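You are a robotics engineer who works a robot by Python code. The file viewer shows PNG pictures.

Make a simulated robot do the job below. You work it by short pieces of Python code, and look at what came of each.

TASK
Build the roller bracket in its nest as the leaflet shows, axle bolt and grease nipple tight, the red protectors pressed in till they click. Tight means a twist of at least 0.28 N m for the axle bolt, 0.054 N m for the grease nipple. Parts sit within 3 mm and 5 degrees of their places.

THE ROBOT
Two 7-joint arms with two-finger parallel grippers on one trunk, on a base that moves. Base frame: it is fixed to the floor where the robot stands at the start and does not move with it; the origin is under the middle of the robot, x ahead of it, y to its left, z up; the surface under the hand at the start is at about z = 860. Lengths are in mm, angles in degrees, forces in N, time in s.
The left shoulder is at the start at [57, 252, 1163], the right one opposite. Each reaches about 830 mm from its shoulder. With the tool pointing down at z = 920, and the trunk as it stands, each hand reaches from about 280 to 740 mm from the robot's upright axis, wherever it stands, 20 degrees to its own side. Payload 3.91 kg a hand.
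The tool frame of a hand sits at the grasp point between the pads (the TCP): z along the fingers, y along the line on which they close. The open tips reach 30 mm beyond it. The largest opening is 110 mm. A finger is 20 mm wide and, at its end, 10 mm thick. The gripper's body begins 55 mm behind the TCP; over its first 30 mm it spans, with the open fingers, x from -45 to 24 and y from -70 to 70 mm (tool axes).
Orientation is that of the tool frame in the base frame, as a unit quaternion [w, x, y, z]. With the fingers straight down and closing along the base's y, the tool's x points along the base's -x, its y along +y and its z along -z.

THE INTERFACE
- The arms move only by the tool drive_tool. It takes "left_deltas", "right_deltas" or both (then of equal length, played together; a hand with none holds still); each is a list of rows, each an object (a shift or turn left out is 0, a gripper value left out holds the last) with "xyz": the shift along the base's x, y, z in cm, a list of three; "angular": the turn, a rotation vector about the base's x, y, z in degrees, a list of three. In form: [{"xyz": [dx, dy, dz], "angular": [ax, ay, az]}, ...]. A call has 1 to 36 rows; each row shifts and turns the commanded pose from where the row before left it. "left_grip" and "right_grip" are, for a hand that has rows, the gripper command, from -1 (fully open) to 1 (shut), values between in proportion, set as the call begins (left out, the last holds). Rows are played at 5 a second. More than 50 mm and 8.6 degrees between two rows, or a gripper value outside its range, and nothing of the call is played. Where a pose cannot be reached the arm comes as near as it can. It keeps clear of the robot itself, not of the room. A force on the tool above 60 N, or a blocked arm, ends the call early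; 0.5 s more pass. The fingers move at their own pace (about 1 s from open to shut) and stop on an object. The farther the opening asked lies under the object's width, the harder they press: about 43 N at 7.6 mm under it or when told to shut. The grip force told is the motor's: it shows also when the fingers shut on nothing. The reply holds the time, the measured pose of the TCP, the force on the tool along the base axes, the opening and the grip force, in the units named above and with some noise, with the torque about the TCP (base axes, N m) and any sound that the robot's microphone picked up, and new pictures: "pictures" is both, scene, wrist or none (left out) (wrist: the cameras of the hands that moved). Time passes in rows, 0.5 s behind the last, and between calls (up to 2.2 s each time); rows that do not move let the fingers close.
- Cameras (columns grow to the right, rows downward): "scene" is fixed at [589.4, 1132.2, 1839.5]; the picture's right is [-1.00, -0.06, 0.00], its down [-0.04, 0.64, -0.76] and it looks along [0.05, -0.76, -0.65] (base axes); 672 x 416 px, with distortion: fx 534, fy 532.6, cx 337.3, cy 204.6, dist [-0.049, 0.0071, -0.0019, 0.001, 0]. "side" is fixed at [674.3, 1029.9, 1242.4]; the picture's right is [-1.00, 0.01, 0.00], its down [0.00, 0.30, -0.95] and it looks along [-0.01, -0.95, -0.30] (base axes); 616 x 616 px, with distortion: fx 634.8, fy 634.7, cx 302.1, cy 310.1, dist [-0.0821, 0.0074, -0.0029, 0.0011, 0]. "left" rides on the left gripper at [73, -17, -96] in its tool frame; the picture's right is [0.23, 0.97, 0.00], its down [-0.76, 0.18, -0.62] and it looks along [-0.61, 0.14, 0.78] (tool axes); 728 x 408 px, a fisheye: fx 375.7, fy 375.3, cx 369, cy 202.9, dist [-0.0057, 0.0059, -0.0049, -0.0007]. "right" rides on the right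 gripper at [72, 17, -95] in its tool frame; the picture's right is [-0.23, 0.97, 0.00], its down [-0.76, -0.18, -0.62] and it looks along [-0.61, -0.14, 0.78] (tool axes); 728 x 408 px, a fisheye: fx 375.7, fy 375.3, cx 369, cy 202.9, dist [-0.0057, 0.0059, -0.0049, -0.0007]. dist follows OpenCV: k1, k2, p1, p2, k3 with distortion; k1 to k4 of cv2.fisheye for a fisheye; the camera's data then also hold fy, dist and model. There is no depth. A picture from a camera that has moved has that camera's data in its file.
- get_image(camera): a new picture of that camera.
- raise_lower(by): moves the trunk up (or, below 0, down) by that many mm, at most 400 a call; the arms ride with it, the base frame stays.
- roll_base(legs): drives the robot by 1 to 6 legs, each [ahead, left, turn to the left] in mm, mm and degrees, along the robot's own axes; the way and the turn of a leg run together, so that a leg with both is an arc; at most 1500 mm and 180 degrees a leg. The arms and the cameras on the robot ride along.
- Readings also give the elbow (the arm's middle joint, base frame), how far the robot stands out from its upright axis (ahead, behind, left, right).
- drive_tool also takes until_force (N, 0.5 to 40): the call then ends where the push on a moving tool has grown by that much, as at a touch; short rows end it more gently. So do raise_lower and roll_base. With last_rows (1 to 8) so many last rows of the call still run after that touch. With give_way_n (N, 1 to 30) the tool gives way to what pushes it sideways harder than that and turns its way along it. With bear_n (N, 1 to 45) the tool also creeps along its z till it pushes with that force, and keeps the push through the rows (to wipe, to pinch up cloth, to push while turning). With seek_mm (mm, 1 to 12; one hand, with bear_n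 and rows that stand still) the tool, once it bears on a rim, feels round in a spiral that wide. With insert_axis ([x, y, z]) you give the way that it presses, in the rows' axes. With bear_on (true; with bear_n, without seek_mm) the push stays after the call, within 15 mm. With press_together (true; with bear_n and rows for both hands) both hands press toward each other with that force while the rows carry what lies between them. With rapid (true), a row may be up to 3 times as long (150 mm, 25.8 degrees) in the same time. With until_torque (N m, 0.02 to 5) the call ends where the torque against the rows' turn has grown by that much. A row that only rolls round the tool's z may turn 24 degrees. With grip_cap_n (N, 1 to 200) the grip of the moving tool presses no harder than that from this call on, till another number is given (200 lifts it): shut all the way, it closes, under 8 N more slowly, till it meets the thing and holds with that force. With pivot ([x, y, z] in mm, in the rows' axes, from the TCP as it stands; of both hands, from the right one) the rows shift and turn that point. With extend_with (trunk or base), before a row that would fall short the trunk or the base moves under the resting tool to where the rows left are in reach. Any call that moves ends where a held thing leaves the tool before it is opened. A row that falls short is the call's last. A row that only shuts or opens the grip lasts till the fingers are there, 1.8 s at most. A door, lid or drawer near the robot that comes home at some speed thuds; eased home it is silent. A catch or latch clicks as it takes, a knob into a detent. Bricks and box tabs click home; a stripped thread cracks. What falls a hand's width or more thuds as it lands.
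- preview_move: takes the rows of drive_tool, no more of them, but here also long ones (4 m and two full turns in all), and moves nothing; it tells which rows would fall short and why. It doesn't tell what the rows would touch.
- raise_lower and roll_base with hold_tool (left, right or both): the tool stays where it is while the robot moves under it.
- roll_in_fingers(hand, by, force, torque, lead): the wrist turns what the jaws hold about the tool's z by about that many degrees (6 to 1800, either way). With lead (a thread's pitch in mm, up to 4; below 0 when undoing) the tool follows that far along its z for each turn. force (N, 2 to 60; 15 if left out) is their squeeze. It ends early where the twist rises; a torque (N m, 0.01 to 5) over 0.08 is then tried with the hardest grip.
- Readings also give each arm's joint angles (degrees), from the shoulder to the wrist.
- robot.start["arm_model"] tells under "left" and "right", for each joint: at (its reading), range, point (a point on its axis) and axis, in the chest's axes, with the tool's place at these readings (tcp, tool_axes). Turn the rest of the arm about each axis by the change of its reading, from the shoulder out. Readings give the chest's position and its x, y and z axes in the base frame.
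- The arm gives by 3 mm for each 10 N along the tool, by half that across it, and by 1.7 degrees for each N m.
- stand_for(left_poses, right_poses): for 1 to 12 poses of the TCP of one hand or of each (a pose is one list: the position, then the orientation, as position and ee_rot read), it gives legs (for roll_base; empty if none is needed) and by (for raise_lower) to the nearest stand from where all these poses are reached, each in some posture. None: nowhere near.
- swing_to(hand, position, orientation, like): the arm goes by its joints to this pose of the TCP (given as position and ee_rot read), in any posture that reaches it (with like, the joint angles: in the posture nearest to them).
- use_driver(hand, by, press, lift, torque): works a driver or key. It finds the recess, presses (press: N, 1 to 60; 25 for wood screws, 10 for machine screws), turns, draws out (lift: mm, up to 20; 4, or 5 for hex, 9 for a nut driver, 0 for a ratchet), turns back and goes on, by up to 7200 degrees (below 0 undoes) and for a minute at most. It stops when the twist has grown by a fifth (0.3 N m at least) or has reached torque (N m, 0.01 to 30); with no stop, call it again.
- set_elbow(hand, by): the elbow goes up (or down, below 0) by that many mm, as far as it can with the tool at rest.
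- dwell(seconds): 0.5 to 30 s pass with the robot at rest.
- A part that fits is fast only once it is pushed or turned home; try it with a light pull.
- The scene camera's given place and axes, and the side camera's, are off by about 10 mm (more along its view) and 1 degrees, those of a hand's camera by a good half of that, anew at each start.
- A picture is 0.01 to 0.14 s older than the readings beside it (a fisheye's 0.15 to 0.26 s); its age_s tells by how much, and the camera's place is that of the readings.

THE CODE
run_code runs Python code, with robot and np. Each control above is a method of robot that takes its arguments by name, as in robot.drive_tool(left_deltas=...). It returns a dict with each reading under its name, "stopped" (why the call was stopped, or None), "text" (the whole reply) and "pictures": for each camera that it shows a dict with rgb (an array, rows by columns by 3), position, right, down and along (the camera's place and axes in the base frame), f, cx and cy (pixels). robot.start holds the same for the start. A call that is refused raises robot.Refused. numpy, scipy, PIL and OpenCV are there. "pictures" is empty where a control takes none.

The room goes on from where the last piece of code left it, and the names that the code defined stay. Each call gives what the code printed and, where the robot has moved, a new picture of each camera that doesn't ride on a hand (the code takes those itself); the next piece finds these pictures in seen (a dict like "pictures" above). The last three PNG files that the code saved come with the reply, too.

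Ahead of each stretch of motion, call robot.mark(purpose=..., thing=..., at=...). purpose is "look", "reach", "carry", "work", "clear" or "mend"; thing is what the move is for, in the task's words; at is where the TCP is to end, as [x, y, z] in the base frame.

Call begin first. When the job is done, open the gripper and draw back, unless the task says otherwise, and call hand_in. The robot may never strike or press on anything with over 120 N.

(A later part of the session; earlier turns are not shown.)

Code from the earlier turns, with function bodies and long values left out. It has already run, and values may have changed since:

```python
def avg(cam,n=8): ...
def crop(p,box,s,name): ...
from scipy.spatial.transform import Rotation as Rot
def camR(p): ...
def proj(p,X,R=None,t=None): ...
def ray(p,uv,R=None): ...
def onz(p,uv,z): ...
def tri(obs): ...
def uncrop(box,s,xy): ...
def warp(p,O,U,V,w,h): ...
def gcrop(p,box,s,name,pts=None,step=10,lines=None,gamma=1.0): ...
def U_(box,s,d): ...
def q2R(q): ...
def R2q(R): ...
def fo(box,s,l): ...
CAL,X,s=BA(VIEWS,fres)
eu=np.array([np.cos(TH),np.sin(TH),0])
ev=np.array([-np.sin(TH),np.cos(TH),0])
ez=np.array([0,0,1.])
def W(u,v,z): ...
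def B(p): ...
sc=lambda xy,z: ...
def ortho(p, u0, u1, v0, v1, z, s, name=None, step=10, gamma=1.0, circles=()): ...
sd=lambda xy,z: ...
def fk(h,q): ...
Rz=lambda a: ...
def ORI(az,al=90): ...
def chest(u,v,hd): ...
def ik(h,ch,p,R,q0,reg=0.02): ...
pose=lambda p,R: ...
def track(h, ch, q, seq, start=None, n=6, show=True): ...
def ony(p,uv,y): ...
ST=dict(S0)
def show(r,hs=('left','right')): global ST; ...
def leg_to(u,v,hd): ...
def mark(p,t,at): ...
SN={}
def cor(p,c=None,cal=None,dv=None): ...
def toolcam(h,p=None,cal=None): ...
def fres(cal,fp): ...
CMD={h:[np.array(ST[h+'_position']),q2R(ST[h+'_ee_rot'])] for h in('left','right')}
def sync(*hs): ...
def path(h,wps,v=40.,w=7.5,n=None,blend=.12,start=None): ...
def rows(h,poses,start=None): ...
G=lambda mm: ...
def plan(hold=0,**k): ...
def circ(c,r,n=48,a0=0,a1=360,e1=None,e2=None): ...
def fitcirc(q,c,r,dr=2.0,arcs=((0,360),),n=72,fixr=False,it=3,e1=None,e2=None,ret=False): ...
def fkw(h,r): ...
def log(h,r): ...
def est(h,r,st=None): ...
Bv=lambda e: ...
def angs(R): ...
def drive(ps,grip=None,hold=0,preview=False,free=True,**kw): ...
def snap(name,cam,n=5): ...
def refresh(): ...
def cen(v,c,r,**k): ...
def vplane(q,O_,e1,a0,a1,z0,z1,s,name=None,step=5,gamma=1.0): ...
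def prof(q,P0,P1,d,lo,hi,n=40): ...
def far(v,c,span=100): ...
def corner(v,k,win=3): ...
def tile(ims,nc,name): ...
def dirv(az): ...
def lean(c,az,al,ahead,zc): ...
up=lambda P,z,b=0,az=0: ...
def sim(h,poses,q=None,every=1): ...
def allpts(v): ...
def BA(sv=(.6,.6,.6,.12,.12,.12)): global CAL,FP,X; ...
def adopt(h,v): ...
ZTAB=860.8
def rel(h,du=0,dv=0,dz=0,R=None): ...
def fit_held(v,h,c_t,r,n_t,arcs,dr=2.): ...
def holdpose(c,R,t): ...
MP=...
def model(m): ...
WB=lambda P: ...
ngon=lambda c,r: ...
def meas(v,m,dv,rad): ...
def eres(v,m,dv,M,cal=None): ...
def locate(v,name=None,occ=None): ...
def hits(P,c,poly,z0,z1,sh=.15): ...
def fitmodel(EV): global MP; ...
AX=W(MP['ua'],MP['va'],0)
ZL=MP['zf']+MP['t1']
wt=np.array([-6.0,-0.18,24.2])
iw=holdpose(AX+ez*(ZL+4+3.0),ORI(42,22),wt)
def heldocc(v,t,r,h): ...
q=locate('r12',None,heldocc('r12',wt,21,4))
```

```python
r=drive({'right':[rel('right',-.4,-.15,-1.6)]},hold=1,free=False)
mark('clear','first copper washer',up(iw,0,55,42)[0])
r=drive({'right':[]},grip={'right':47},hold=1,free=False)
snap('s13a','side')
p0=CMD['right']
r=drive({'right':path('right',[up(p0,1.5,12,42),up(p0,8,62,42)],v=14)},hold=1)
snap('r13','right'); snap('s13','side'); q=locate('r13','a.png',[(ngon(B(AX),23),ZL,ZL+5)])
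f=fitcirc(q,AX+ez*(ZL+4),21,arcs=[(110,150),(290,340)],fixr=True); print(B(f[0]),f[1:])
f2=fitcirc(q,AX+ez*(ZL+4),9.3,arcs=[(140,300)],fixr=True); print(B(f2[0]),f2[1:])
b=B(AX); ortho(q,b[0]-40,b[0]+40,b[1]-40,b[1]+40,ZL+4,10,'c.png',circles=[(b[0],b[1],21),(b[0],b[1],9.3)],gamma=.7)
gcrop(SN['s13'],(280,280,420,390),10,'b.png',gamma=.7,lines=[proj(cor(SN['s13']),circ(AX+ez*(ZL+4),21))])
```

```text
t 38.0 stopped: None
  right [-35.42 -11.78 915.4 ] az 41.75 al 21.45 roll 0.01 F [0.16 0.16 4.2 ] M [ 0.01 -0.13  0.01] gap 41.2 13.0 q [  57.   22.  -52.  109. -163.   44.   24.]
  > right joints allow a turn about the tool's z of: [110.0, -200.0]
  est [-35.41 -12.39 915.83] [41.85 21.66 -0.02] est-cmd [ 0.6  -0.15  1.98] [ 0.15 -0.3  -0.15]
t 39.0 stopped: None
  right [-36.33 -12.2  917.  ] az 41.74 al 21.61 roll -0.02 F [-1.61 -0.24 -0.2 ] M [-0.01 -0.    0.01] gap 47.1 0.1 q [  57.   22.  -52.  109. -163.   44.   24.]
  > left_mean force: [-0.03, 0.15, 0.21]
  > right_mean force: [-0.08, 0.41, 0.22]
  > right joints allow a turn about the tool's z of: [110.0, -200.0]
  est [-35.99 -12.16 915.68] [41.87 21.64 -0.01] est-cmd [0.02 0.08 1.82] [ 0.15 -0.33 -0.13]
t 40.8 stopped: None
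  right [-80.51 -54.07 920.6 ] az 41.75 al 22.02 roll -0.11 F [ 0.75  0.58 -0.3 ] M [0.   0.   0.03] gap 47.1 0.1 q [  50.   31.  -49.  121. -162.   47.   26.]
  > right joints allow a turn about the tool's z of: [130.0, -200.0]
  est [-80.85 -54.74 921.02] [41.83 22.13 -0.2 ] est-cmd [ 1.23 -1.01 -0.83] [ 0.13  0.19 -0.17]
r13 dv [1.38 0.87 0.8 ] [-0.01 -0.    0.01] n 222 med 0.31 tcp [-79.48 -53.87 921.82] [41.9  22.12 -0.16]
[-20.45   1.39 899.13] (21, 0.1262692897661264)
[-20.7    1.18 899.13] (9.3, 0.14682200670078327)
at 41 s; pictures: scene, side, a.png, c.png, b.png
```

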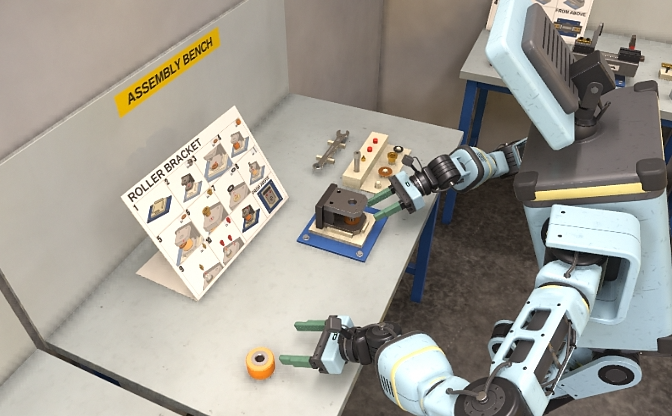

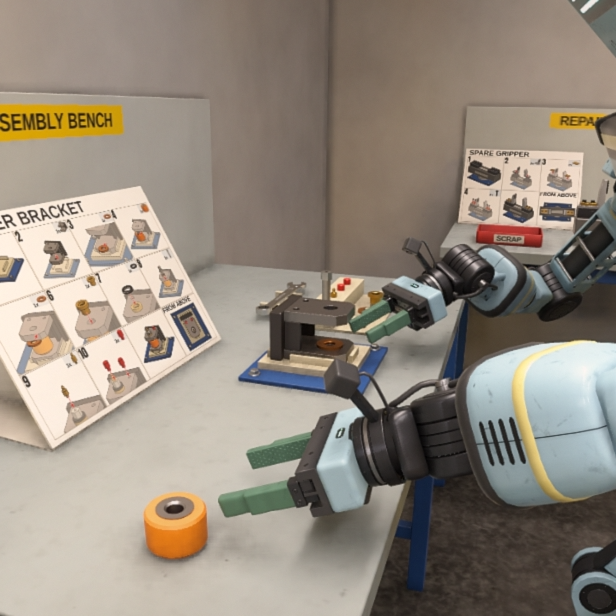

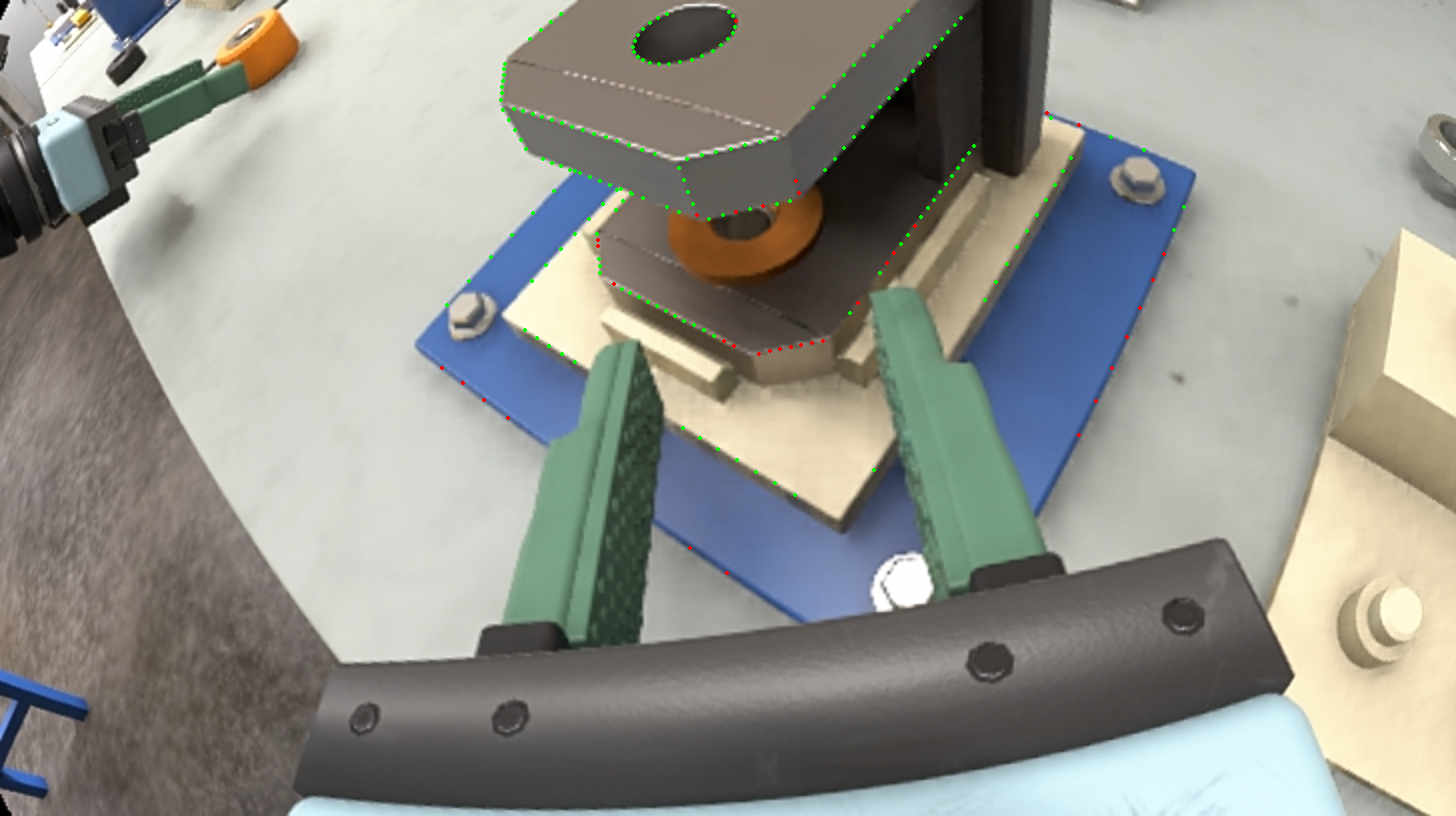

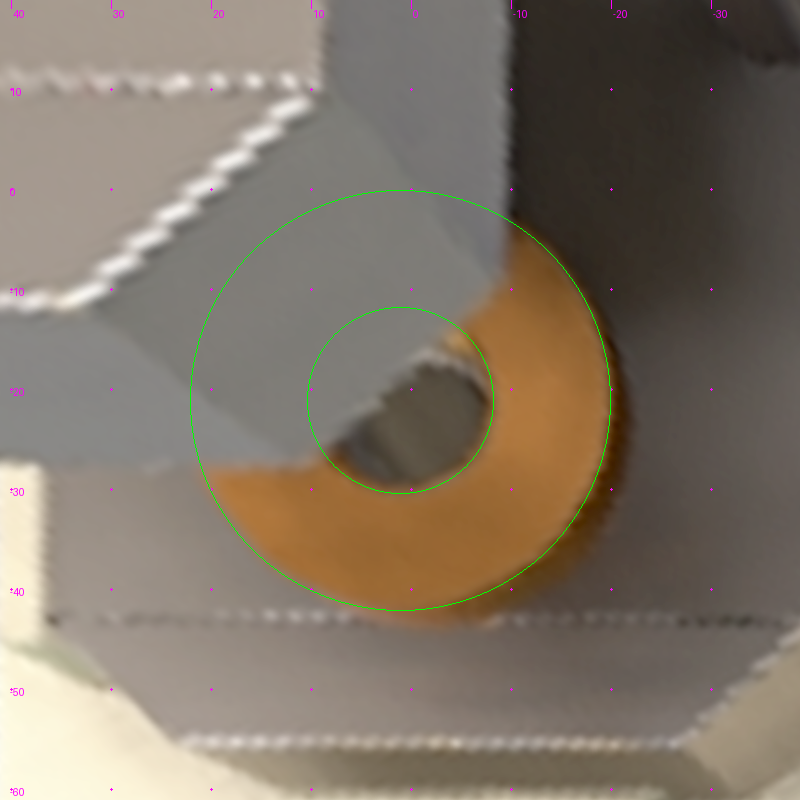

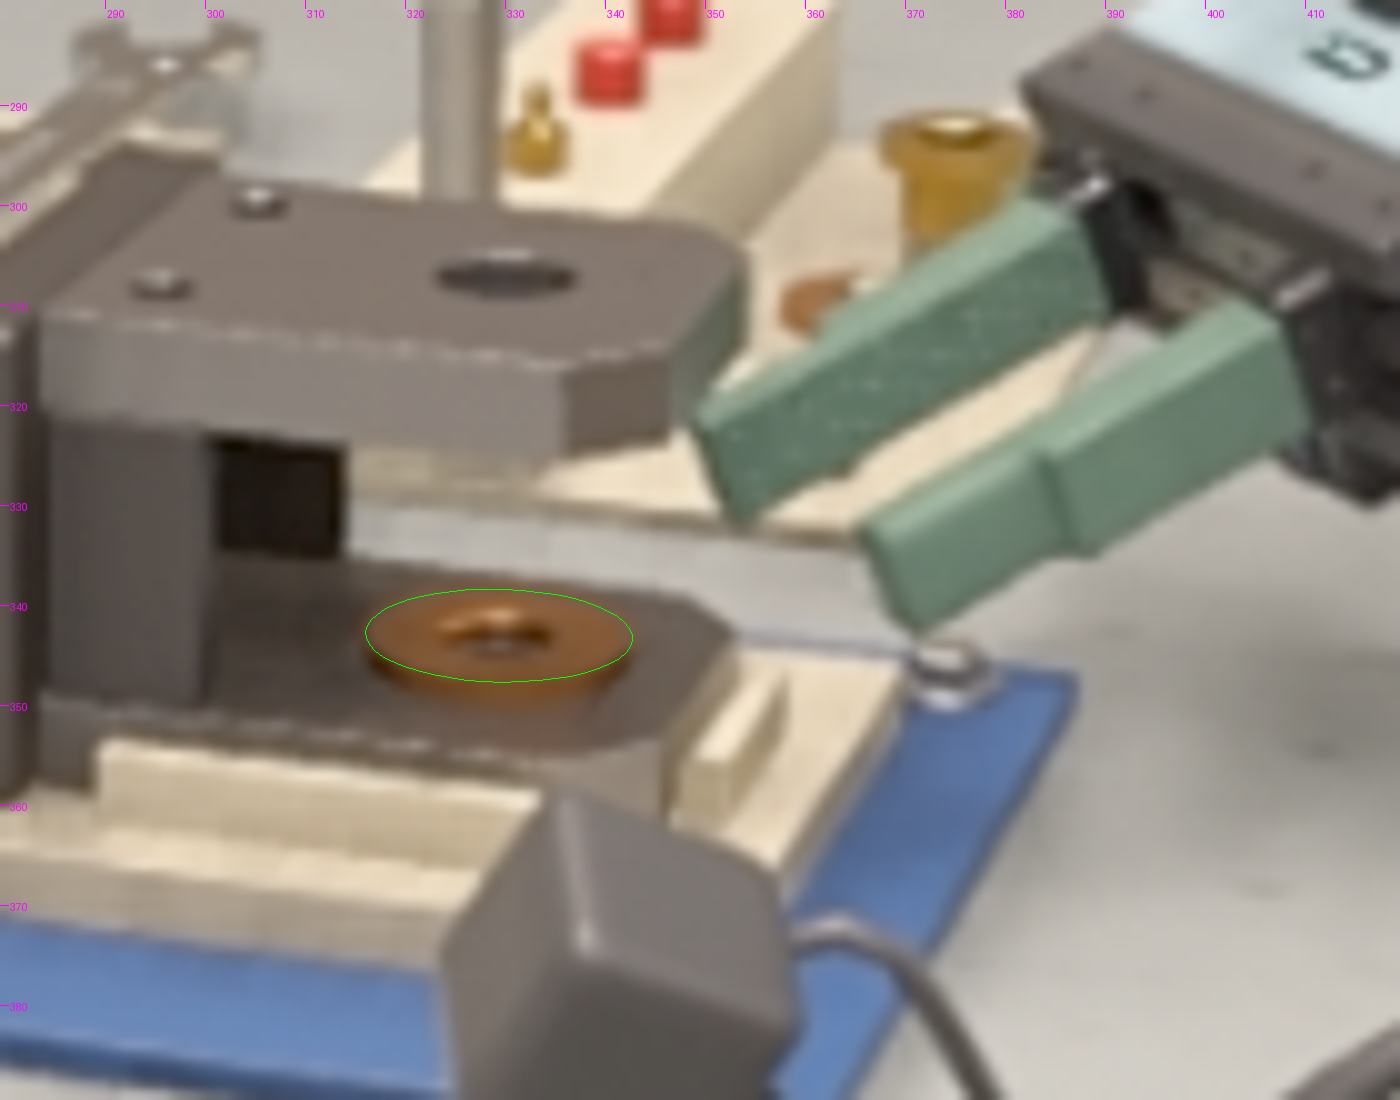

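```python
gr=lean(X['roll2'],10,21.5,5,ZTAB+2.8); g2=lean(X['cu1'],42,65,-4,873.4)
CMD['left']=list(est('left',ST))
pr=path('right',[(W(-80,-110,945),ORI(42,35)),up(g2,26)],v=28,w=6)
pl=path('left',[up(gr,22,49,10)],n=8)
drive({'right':pr+[g2],'left':pl+[gr]},preview=True)
mark('reach','roller and second copper washer',gr[0])
r=drive({'right':pr,'left':pl},grip={'right':54,'left':76},hold=1)
snap('r14','right'); snap('l14','left'); snap('s14','side')
gcrop(SN['r14'],(0,0,728,408),2,'a.png',step=50,pts=allpts('r14')); gcrop(SN['l14'],(0,0,728,408),2,'b.png',step=50,pts=allpts('l14'))
for v in('l14','s14'): uv,f=cen(v,X['roll2'],18.3); print(v,B(f[0]),f[1:])
uv,f=cen('r14',X['cu1'],21,arcs=far('r14',X['cu1'],120)); print(B(f[0]),f[1:],B(X['cu1']))
```

```text
11 rows: every row is in reach
t 43.2 stopped: None
  right [ -33.96 -262.04  932.2 ] az 41.94 al 65.00 roll -0.11 F [-0.22 -0.29  0.1 ] M [ 0.01 -0.02 -0.02] gap 54.1 0.0 q [  75.   49.  -48.  106. -113.   81.    3.]
  left [-70.93 453.19 906.9 ] az 9.96 al 21.33 roll 0.22 F [-0.45  0.69  0.5 ] M [-0.01 -0.03 -0.01] gap 76.0 0.0 q [ 103.   84. -114.  117.  -19.  -43.  -68.]
  > left joints allow a turn about the tool's z of: [110.0, -240.0]
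  > right joints allow a turn about the tool's z of: [190.0, -180.0]
  est [ -34.03 -261.11  932.18] [42.11 65.   -0.17] est-cmd [-1.23  0.4   1.37] [0.15 0.07 0.11]
  est [-71.52 453.88 907.17] [ 9.75 21.37  0.26] est-cmd [-1.13 -0.66  1.27] [-0.27 -0.08 -0.25]
l14 [ -4.02 466.08 897.01] (np.float64(18.105718535786167), 0.25970253410095445)
s14 [ -3.37 466.56 897.01] (np.float64(18.36970255168228), 0.19687074770240898)
[ -27.46 -258.22  878.38] (np.float64(21.056340664258155), 0.09762574971199989) [ -27.14 -256.41  878.38]
at 43 s; pictures: scene, side, a.png, b.png
```

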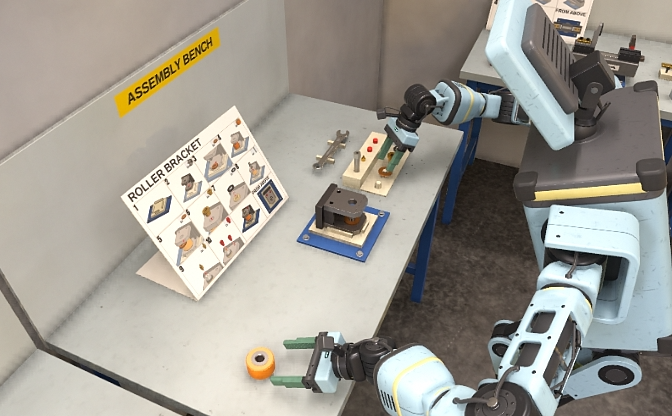

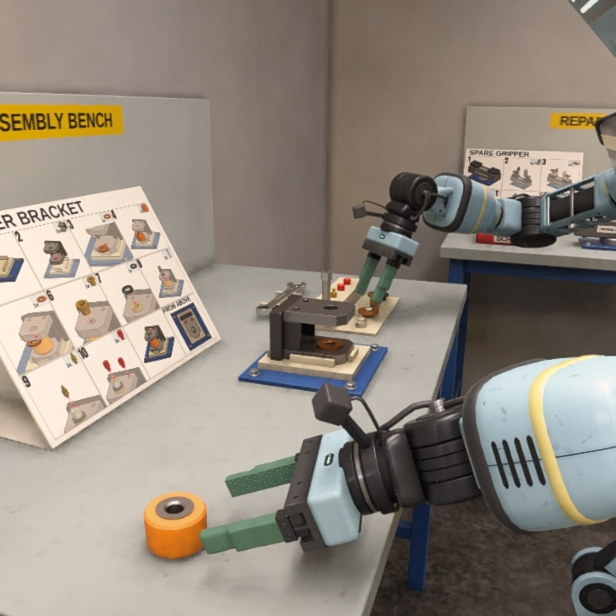

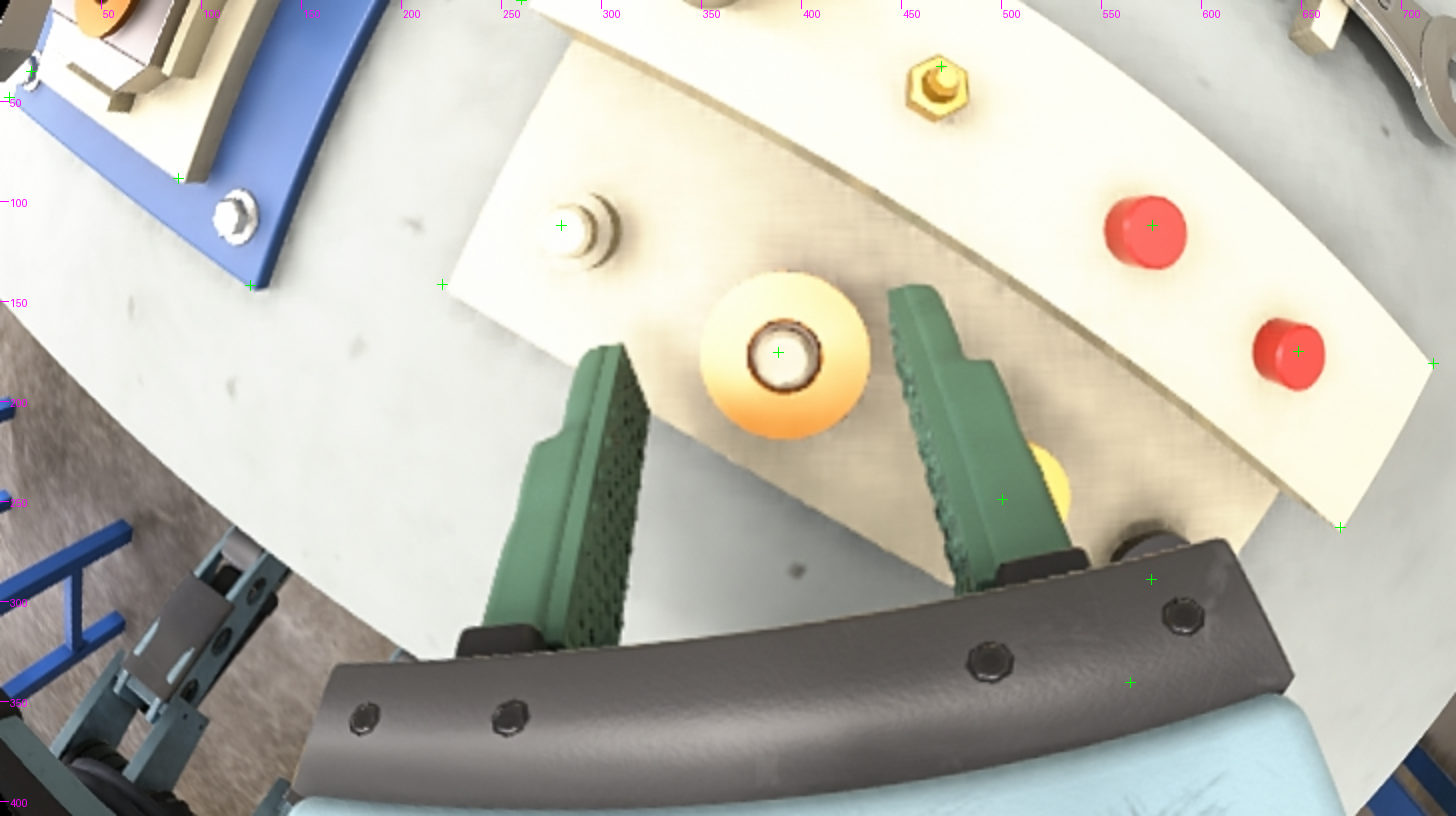

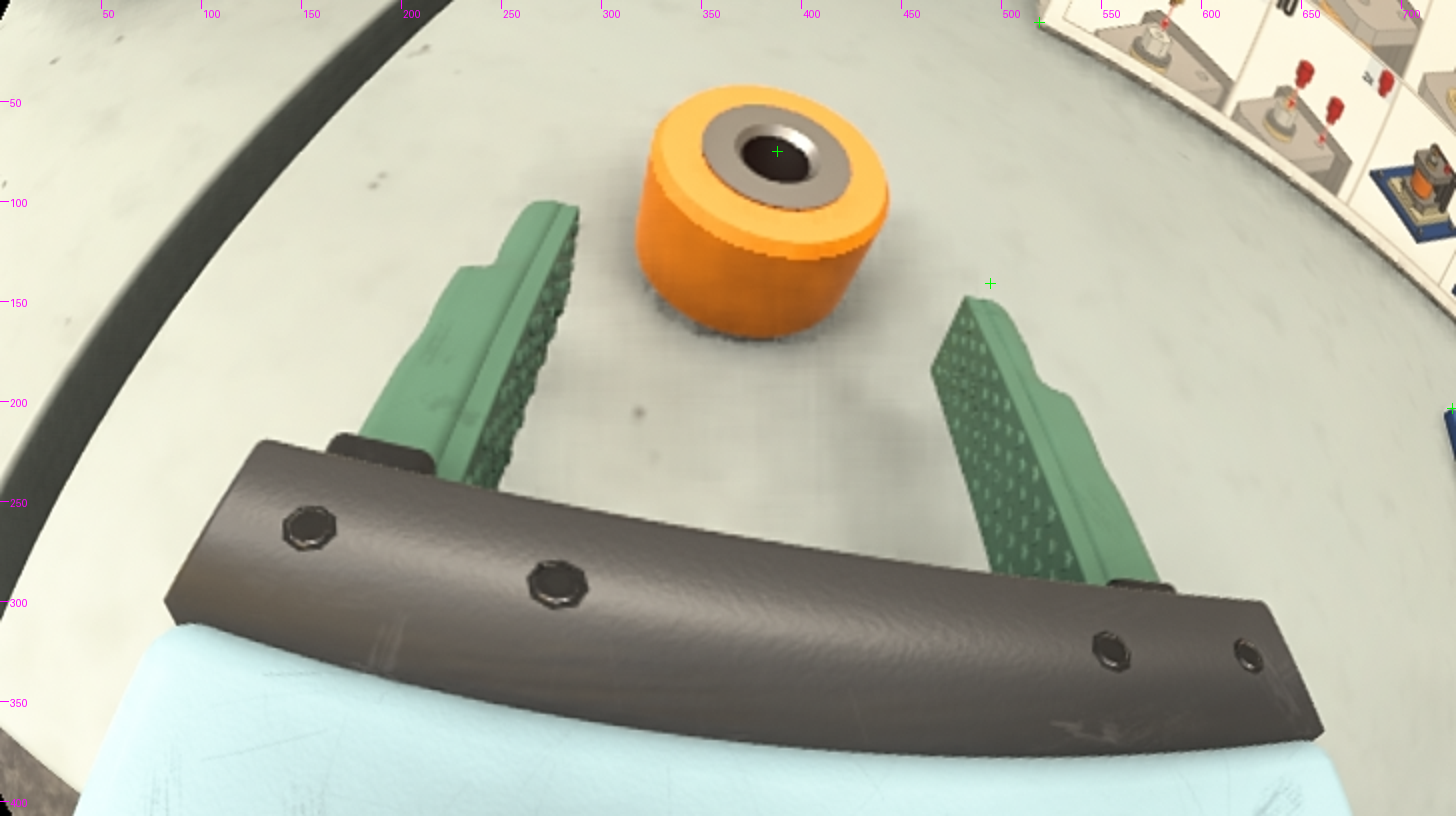

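```python
adopt('right','r14'); adopt('left','l14')
gr=lean(W(-3.8,466.1,0),10,21.5,5,ZTAB+2.8); g2=lean(W(-27.46,-258.2,0),42,65,-4,873.2)
pl=path('left',[up(gr,3,14,10),gr],v=14); pr=path('right',[g2],n=len(pl))
r=drive({'right':pr,'left':pl},hold=2,free=False)
snap('r15','right'); snap('l15','left'); snap('s15','side')
q=cor(SN['r15']); uv,f=cen('r15',X['cu1'],21,arcs=far('r15',X['cu1'],120),dr=3); print(B(f[0]),f[1:],q['Rt'].T@(f[0]-q['t']),g2[1].T@(W(-27.46,-258.2,878.4)-g2[0]))
q=cor(SN['l15']); uv,f=cen('l15',X['roll2'],18.3); print(B(f[0]),f[1:],q['Rt'].T@(f[0]-q['t']),gr[1].T@(W(-3.8,466.1,897)-gr[0]))
gcrop(SN['r15'],(0,0,728,408),2,'a.png',step=50); gcrop(SN['l15'],(0,0,728,408),2,'b.png',step=50); gcrop(SN['s15'],(130,440,380,600),5,'c.png')
```

```text
t 44.9 stopped: None
  right [ -31.08 -262.42  904.2 ] az 41.92 al 65.02 roll -0.00 F [-0.12 -0.57  0.3 ] M [-0.04 -0.   -0.01] gap 54.1 0.1 q [  72.   49.  -49.  104. -115.   78.    2.]
  left [-23.16 464.35 883.5 ] az 10.12 al 21.52 roll -0.21 F [ 0.7 -0.5  0.5] M [-0.05 -0.01  0.  ] gap 76.0 0.1 q [ 101.   76. -113.  105.  -19.  -41.  -64.]
  > left_mean force: [-0.4, -0.18, 0.04]
  > right_mean force: [-0.03, -0.11, -0.11]
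  > left joints allow a turn about the tool's z of: [120.0, -250.0]
  > right joints allow a turn about the tool's z of: [210.0, -180.0]
  est [ -32.04 -262.86  904.27] [42.01 64.86 -0.03] est-cmd [ 1.07  0.44 -0.35] [ 0.09 -0.12  0.01]
  est [-22.59 463.63 882.74] [10.23 21.45 -0.25] est-cmd [ 0.16  0.87 -1.16] [ 0.24 -0.09  0.23]
[ -27.58 -256.29  878.38] (np.float64(21.13012879832109), 0.09048185353187677) [-4.02 -1.86 26.72] [-4.18 -0.   26.98]
[ -3.5  467.13 897.01] (np.float64(18.077471182552816), 0.20821419030349553) [20.37 -0.12 12.86] [19.24 -0.   13.11]
at 45 s; pictures: scene, side, a.png, b.png, c.png
```

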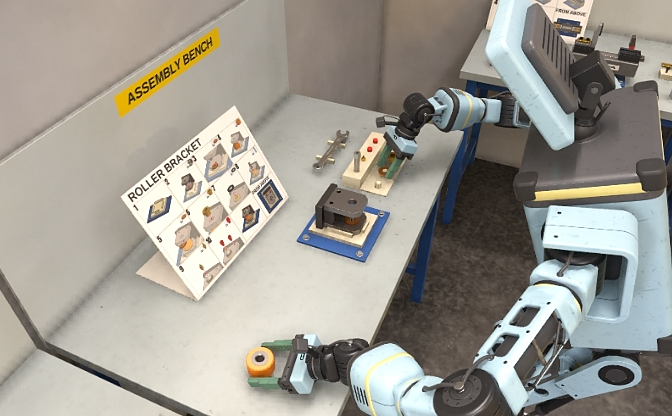

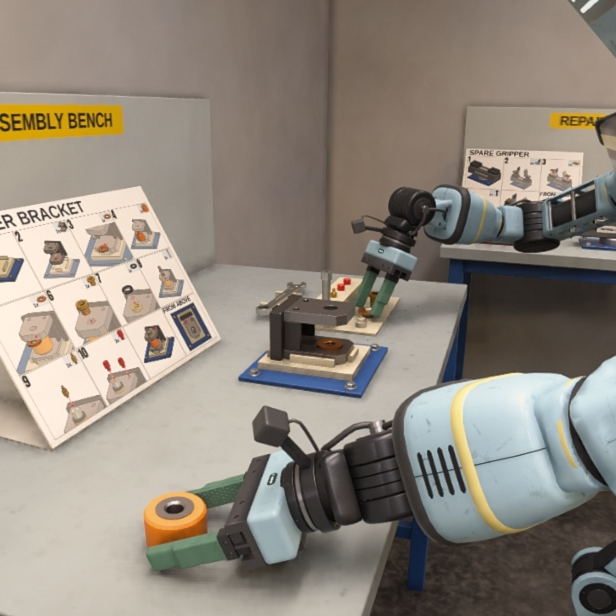

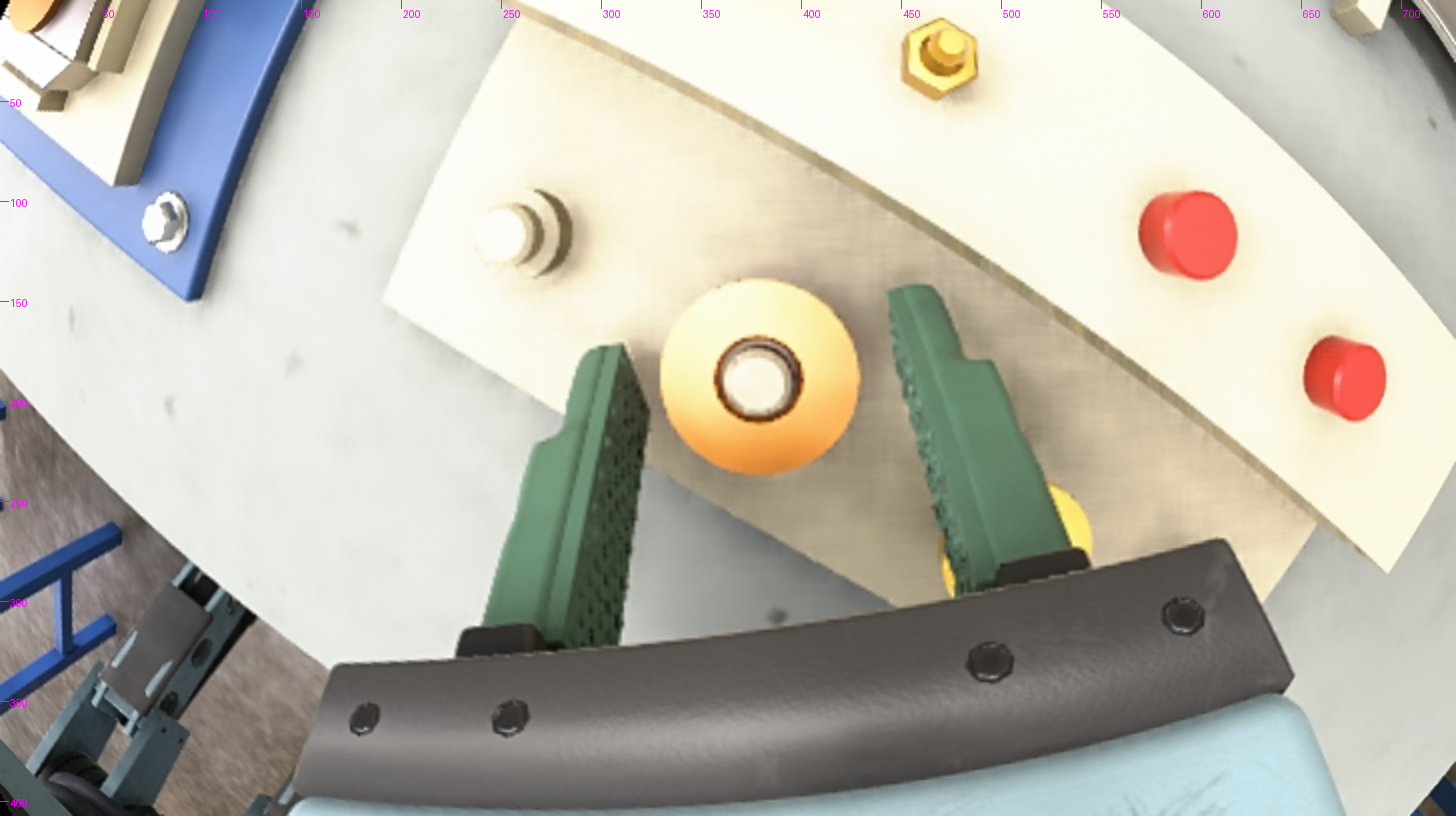

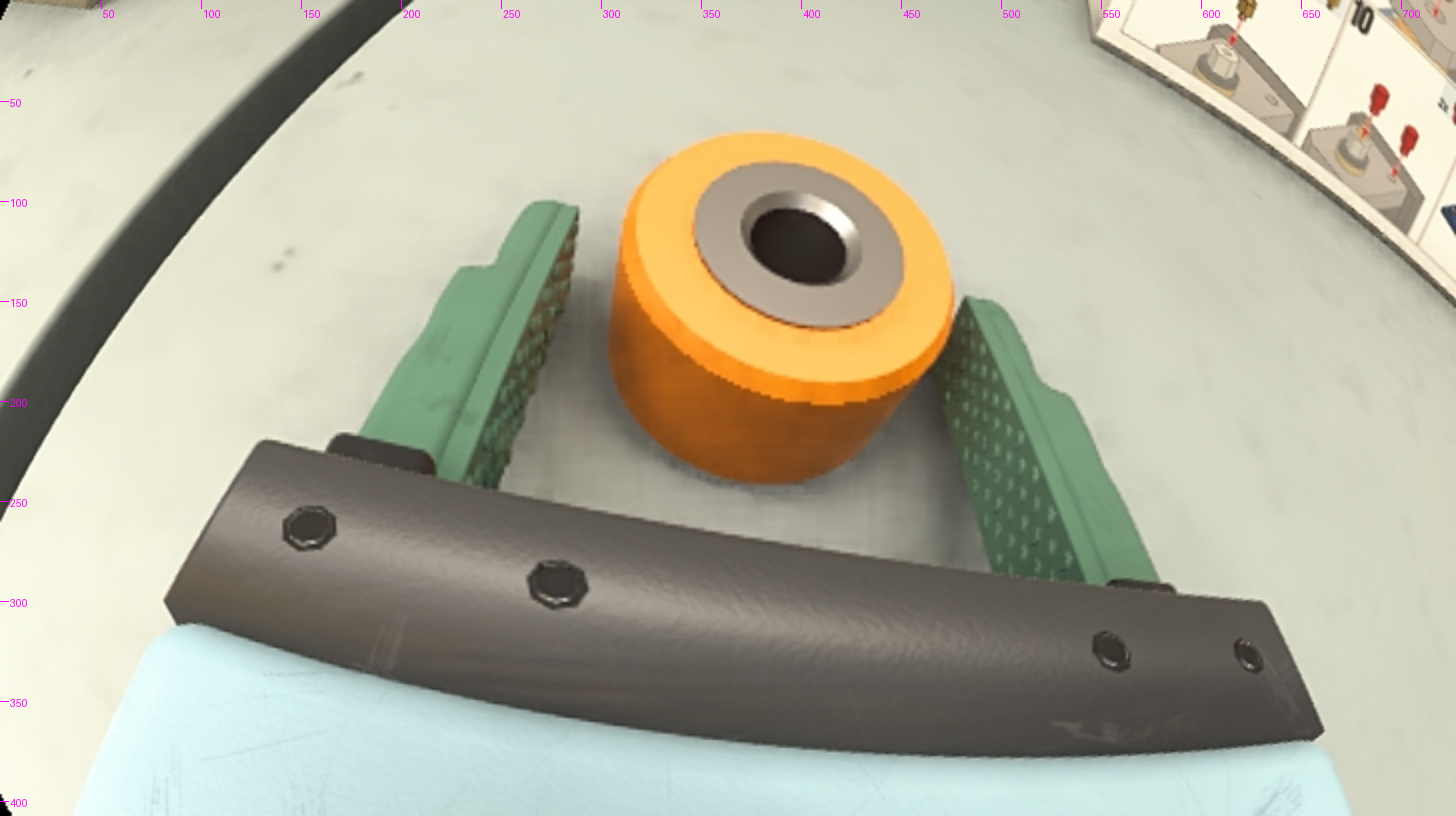

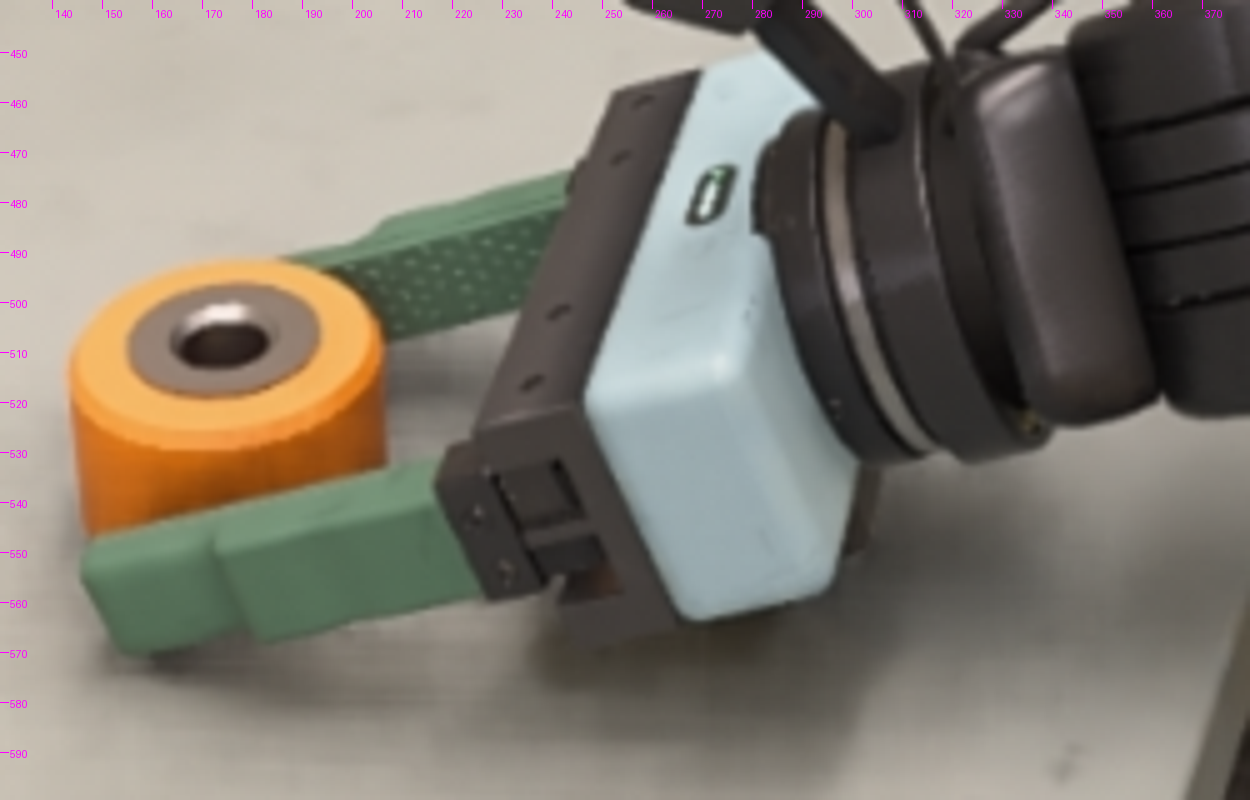

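```python
p,R=CMD['right']
r=drive({'right':[(p+R@[0,-1.7,0],R)],'left':[]},grip={'right':0,'left':0},hold=4,free=False,grip_cap_n=26)
snap('r16','right'); snap('l16','left'); snap('s16','side')
q=cor(SN['r16']); n2=q['Rt'].T@ez; uv,f=cen('r16',X['cu1'],21,arcs=[(-20,100),(160,280)],dr=2); w2=q['Rt'].T@(f[0]-q['t']); print(B(f[0]),f[1:],w2,n2)
q=cor(SN['l16']); nr=q['Rt'].T@ez; uv,f=cen('l16',X['roll2'],18.1); rt=q['Rt'].T@(f[0]-q['t']); print(B(f[0]),f[1:],rt,nr)
# roller profile
for v in('l15','l14','l16'):
    q=cor(SN[v]); f=fitcirc(q,X['roll2'],18.1); c=f[0]; d=(q['position']-c)*[1,1,0]; d/=np.linalg.norm(d); e=np.cross(ez,d)
    print(v,f[1],prof(q,c+d*29-e*1.5,c+d*29+e*1.5,ez,-42,2),[ (z,np.round(B(g[0])-B(c),2),round(g[1],2)) for z in(-1,) for g in [fitcirc(q,c+ez*z,26.5,dr=1.2)]])
```

```text
t 46.3 stopped: None
  right [ -33.89 -262.55  903.3 ] az 41.87 al 64.95 roll 0.24 F [-0.56 -0.51  0.6 ] M [ 0.01 -0.03  0.02] gap 39.7 25.1 q [  72.   49.  -49.  105. -115.   78.    2.]
  left [-23.13 464.25 883.5 ] az 10.12 al 21.52 roll -0.21 F [ 0.63  0.01 -0.5 ] M [-0.03  0.01 -0.03] gap 55.8 26.0 q [ 101.   76. -113.  105.  -20.  -41.  -64.]
  > left_mean force: [0.4, 0.02, -0.06]
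  > right_mean force: [0.26, 0.23, -0.15]
  > left joints allow a turn about the tool's z of: [120.0, -250.0]
  > right joints allow a turn about the tool's z of: [210.0, -180.0]
  est [ -33.84 -262.26  903.98] [41.9  64.96  0.12] est-cmd [ 0.41 -0.22 -0.63] [-0.09 -0.08 -0.1 ]
  est [-22.57 463.52 883.06] [10.16 21.41 -0.29] est-cmd [ 0.18  0.76 -0.84] [ 0.27 -0.14  0.16]
[ -27.69 -256.53  878.38] (np.float64(20.99867912841426), 0.0839528480081686) [-3.21 -0.21 26.76] [ 0.42  0.   -0.91]
[ -2.89 466.82 897.01] (np.float64(18.062185817559733), 0.19366735058750884) [20.27  0.16 13.49] [ 0.93 -0.   -0.36]
l15 18.077428248127124 [(-37.0, 30.5), (-32.75, 35.1), (-3.25, 118.1)] [(-1, array([ 0.37, -0.07, -1.  ]), np.float64(26.95))]
l14 18.10570746984371 [(-35.6, 39.0), (-33.0, 30.8), (-3.1, 93.1)] [(-1, array([ 0.6 ,  0.05, -1.  ]), np.float64(26.8))]
l16 18.062185817559733 [(-33.4, 29.5), (-3.65, 110.8)] [(-1, array([ 0.15, -0.06, -1.  ]), np.float64(27.01))]
at 46 s; pictures: scene, side
```

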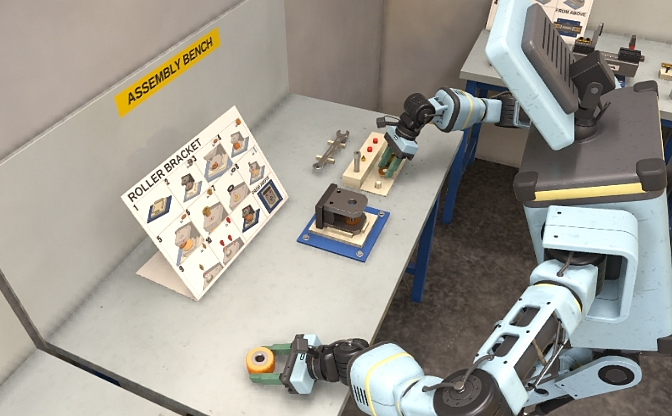

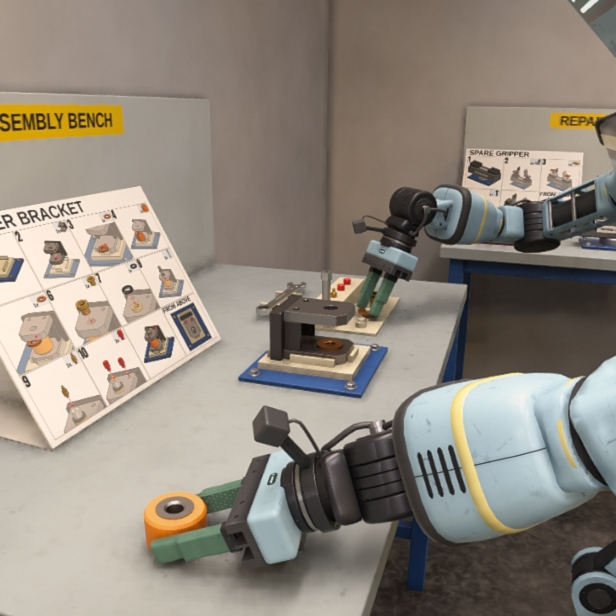

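```python
def level(az,n):
    """tool orientation with the tool-frame vector n upright"""
    R=ORI(az,np.degrees(np.arctan2(-n[2],n[0]))); v=np.cross(R@n,ez); return Rot.from_rotvec(v).as_matrix()@R
adopt('right','r16'); adopt('left','l16')
ZR=ZL+4+1.5+36
mr=holdpose(AX-66*eu+10*ev+ez*ZR,level(-28,nr),rt); ir=holdpose(AX+ez*ZR,level(-28,nr),rt)
lw=holdpose(AX-73.5*eu+10*ev+ez*(ZR+4+1.5),level(64,n2),w2)
pl=path('left',[rel('left',dz=22),(W(-70,330,930),level(-5,nr)),(W(-108,90,926),level(-25,nr)),mr],v=36,blend=.05)
pr=path('right',[rel('right',dz=40),(W(-70,-170,995),level(55,n2)),up(lw,22)],n=len(pl)+2,blend=.05)
drive({'right':pr+[lw],'left':pl},preview=True)
for a,b in zip(pr,pl+[pl[-1]]*4): print(B(a[0]),B(b[0]))
```

```text
18 rows: every row is in reach
[ -33.84 -262.26  912.48] [-22.92 462.54 896.46]
[ -33.91 -262.09  929.38] [-29.55 443.86 908.39]
[ -36.63 -255.14  946.08] [-41.21 411.05 914.86]
[ -42.93 -239.07  956.81] [-52.98 377.92 921.05]
[ -49.83 -221.47  966.54] [-64.55 344.73 927.03]
[ -56.72 -203.88  976.27] [-73.01 310.46 929.59]
[ -63.62 -186.29  985.99] [-78.67 275.24 929.09]
[ -69.62 -167.83  993.08] [-84.25 239.98 928.5 ]
[ -73.65 -147.47  994.32] [-89.83 204.73 927.91]
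[ -77.04 -126.5   993.68] [-95.42 169.47 927.32]
[ -80.43 -105.52  993.04] [-101.    134.22  926.74]
[-83.82 -84.55 992.41] [-105.97   98.94  926.06]
[-87.22 -63.58 991.77] [-106.67   63.44  924.72]
[-90.61 -42.61 991.13] [-105.25   34.95  923.35]
[-94.   -21.63 990.5 ] [-104.54   20.71  922.67]
[-96.72  -4.86 989.99] [-104.54   20.71  922.67]
[-98.08   3.53 989.73] [-104.54   20.71  922.67]
at 46 s; pictures: scene, side
```

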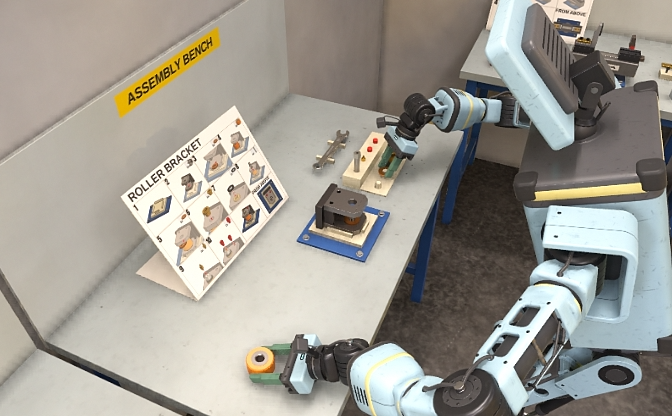

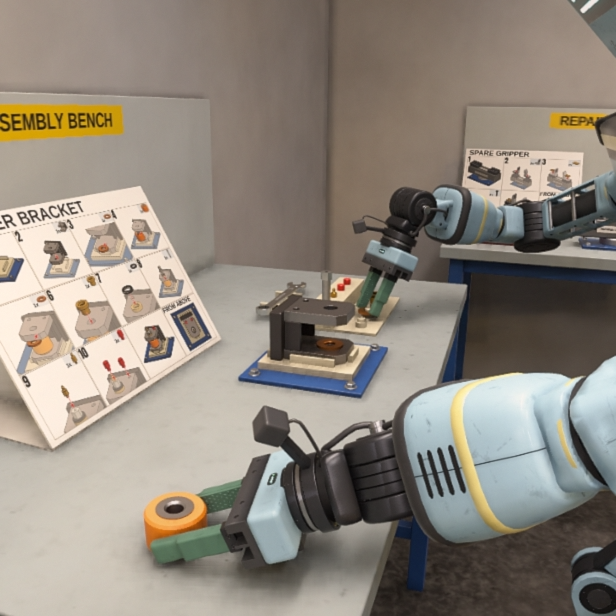

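```python
mark('carry','roller, then second copper washer',mr[0])
r=drive({'right':pr,'left':pl},hold=3)
snap('r17','right'); snap('l17','left'); snap('s17','side')
def handocc(h):
    t,R=est(h,ST); out=[]
    for s in(1,-1):
        for z in np.arange(25,-70,-15): c=B(t+R@[0,s*(ST[h+'_finger_gap']/2+7),z]); out.append((ngon(c,15),c[2]-14,c[2]+14))
    for y in(-50,0,50):
        for z in(-70,-100): c=B(t+R@[0,y,z]); out.append((ngon(c,36),c[2]-32,c[2]+32))
    for x,z,rr in((72,-100,24),(0,-140,48),(0,-190,55)): c=B(t+R@[x,0,z]); out.append((ngon(c,rr),c[2]-rr,c[2]+rr))
    return out
oc=heldocc('l17',rt,29,36)+heldocc('r17',w2,21,4)
ql=locate('l17','a.png',oc+handocc('right')[:14]); qr=locate('r17','b.png',oc+handocc('left')[:14])
print('roller',B(ql['t']+ql['Rt']@rt),'washer',B(qr['t']+qr['Rt']@w2))
print(fit_held('l17','left',rt,18.1,nr,[(0,360)]))
```

```text
t 50.4 stopped: None
  right [-98.14   5.75 989.6 ] az 63.68 al 64.88 roll -0.04 F [0.34 0.54 0.4 ] M [-0.03  0.02  0.01] gap 39.7 25.1 q [  89.   16.  -61.  105. -116.   91.   13.]
  left [-105.09   20.7   923.5 ] az -27.86 al 21.67 roll -0.20 F [-0.09 -0.03 -2.7 ] M [0.02 0.08 0.  ] gap 55.8 25.2 q [ 102.   34. -112.  127.  -10.  -67.  -82.]
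  > left_mean force: [0.11, 0.03, -2.78]
  > right_mean force: [0.08, 0.19, -0.42]
  > left joints allow a turn about the tool's z of: [130.0, -280.0]
  > right joints allow a turn about the tool's z of: [180.0, -190.0]
  est [-98.34   4.94 989.91] [63.72 64.85  0.05] est-cmd [-0.26  1.41  0.18] [ 0.16 -0.06 -0.28]
  est [-105.05   20.41  923.78] [-28.07  21.51  -0.12] est-cmd [-0.51 -0.29  1.11] [ 0.    0.17 -0.07]
l17 dv [ 0.29  0.92 -0.66] [0.   0.03 0.02] n 77 med 0.26 tcp [-104.76   21.34  923.12] [-28.06  21.51  -0.09]
r17 dv [ 0.26 -0.23  0.56] [-0.04 -0.01  0.05] n 173 med 0.32 tcp [-98.08   4.72 990.47] [63.77 64.86  0.05]
roller [-87.22  11.78 937.04] washer [-94.5   12.39 964.89]
(array([20.09, -0.13, 13.02]), np.float64(17.934592011613848), 0.21820004063542697, array([19.63,  0.07, 14.04]))
at 50 s; pictures: scene, side, a.png, b.png
```

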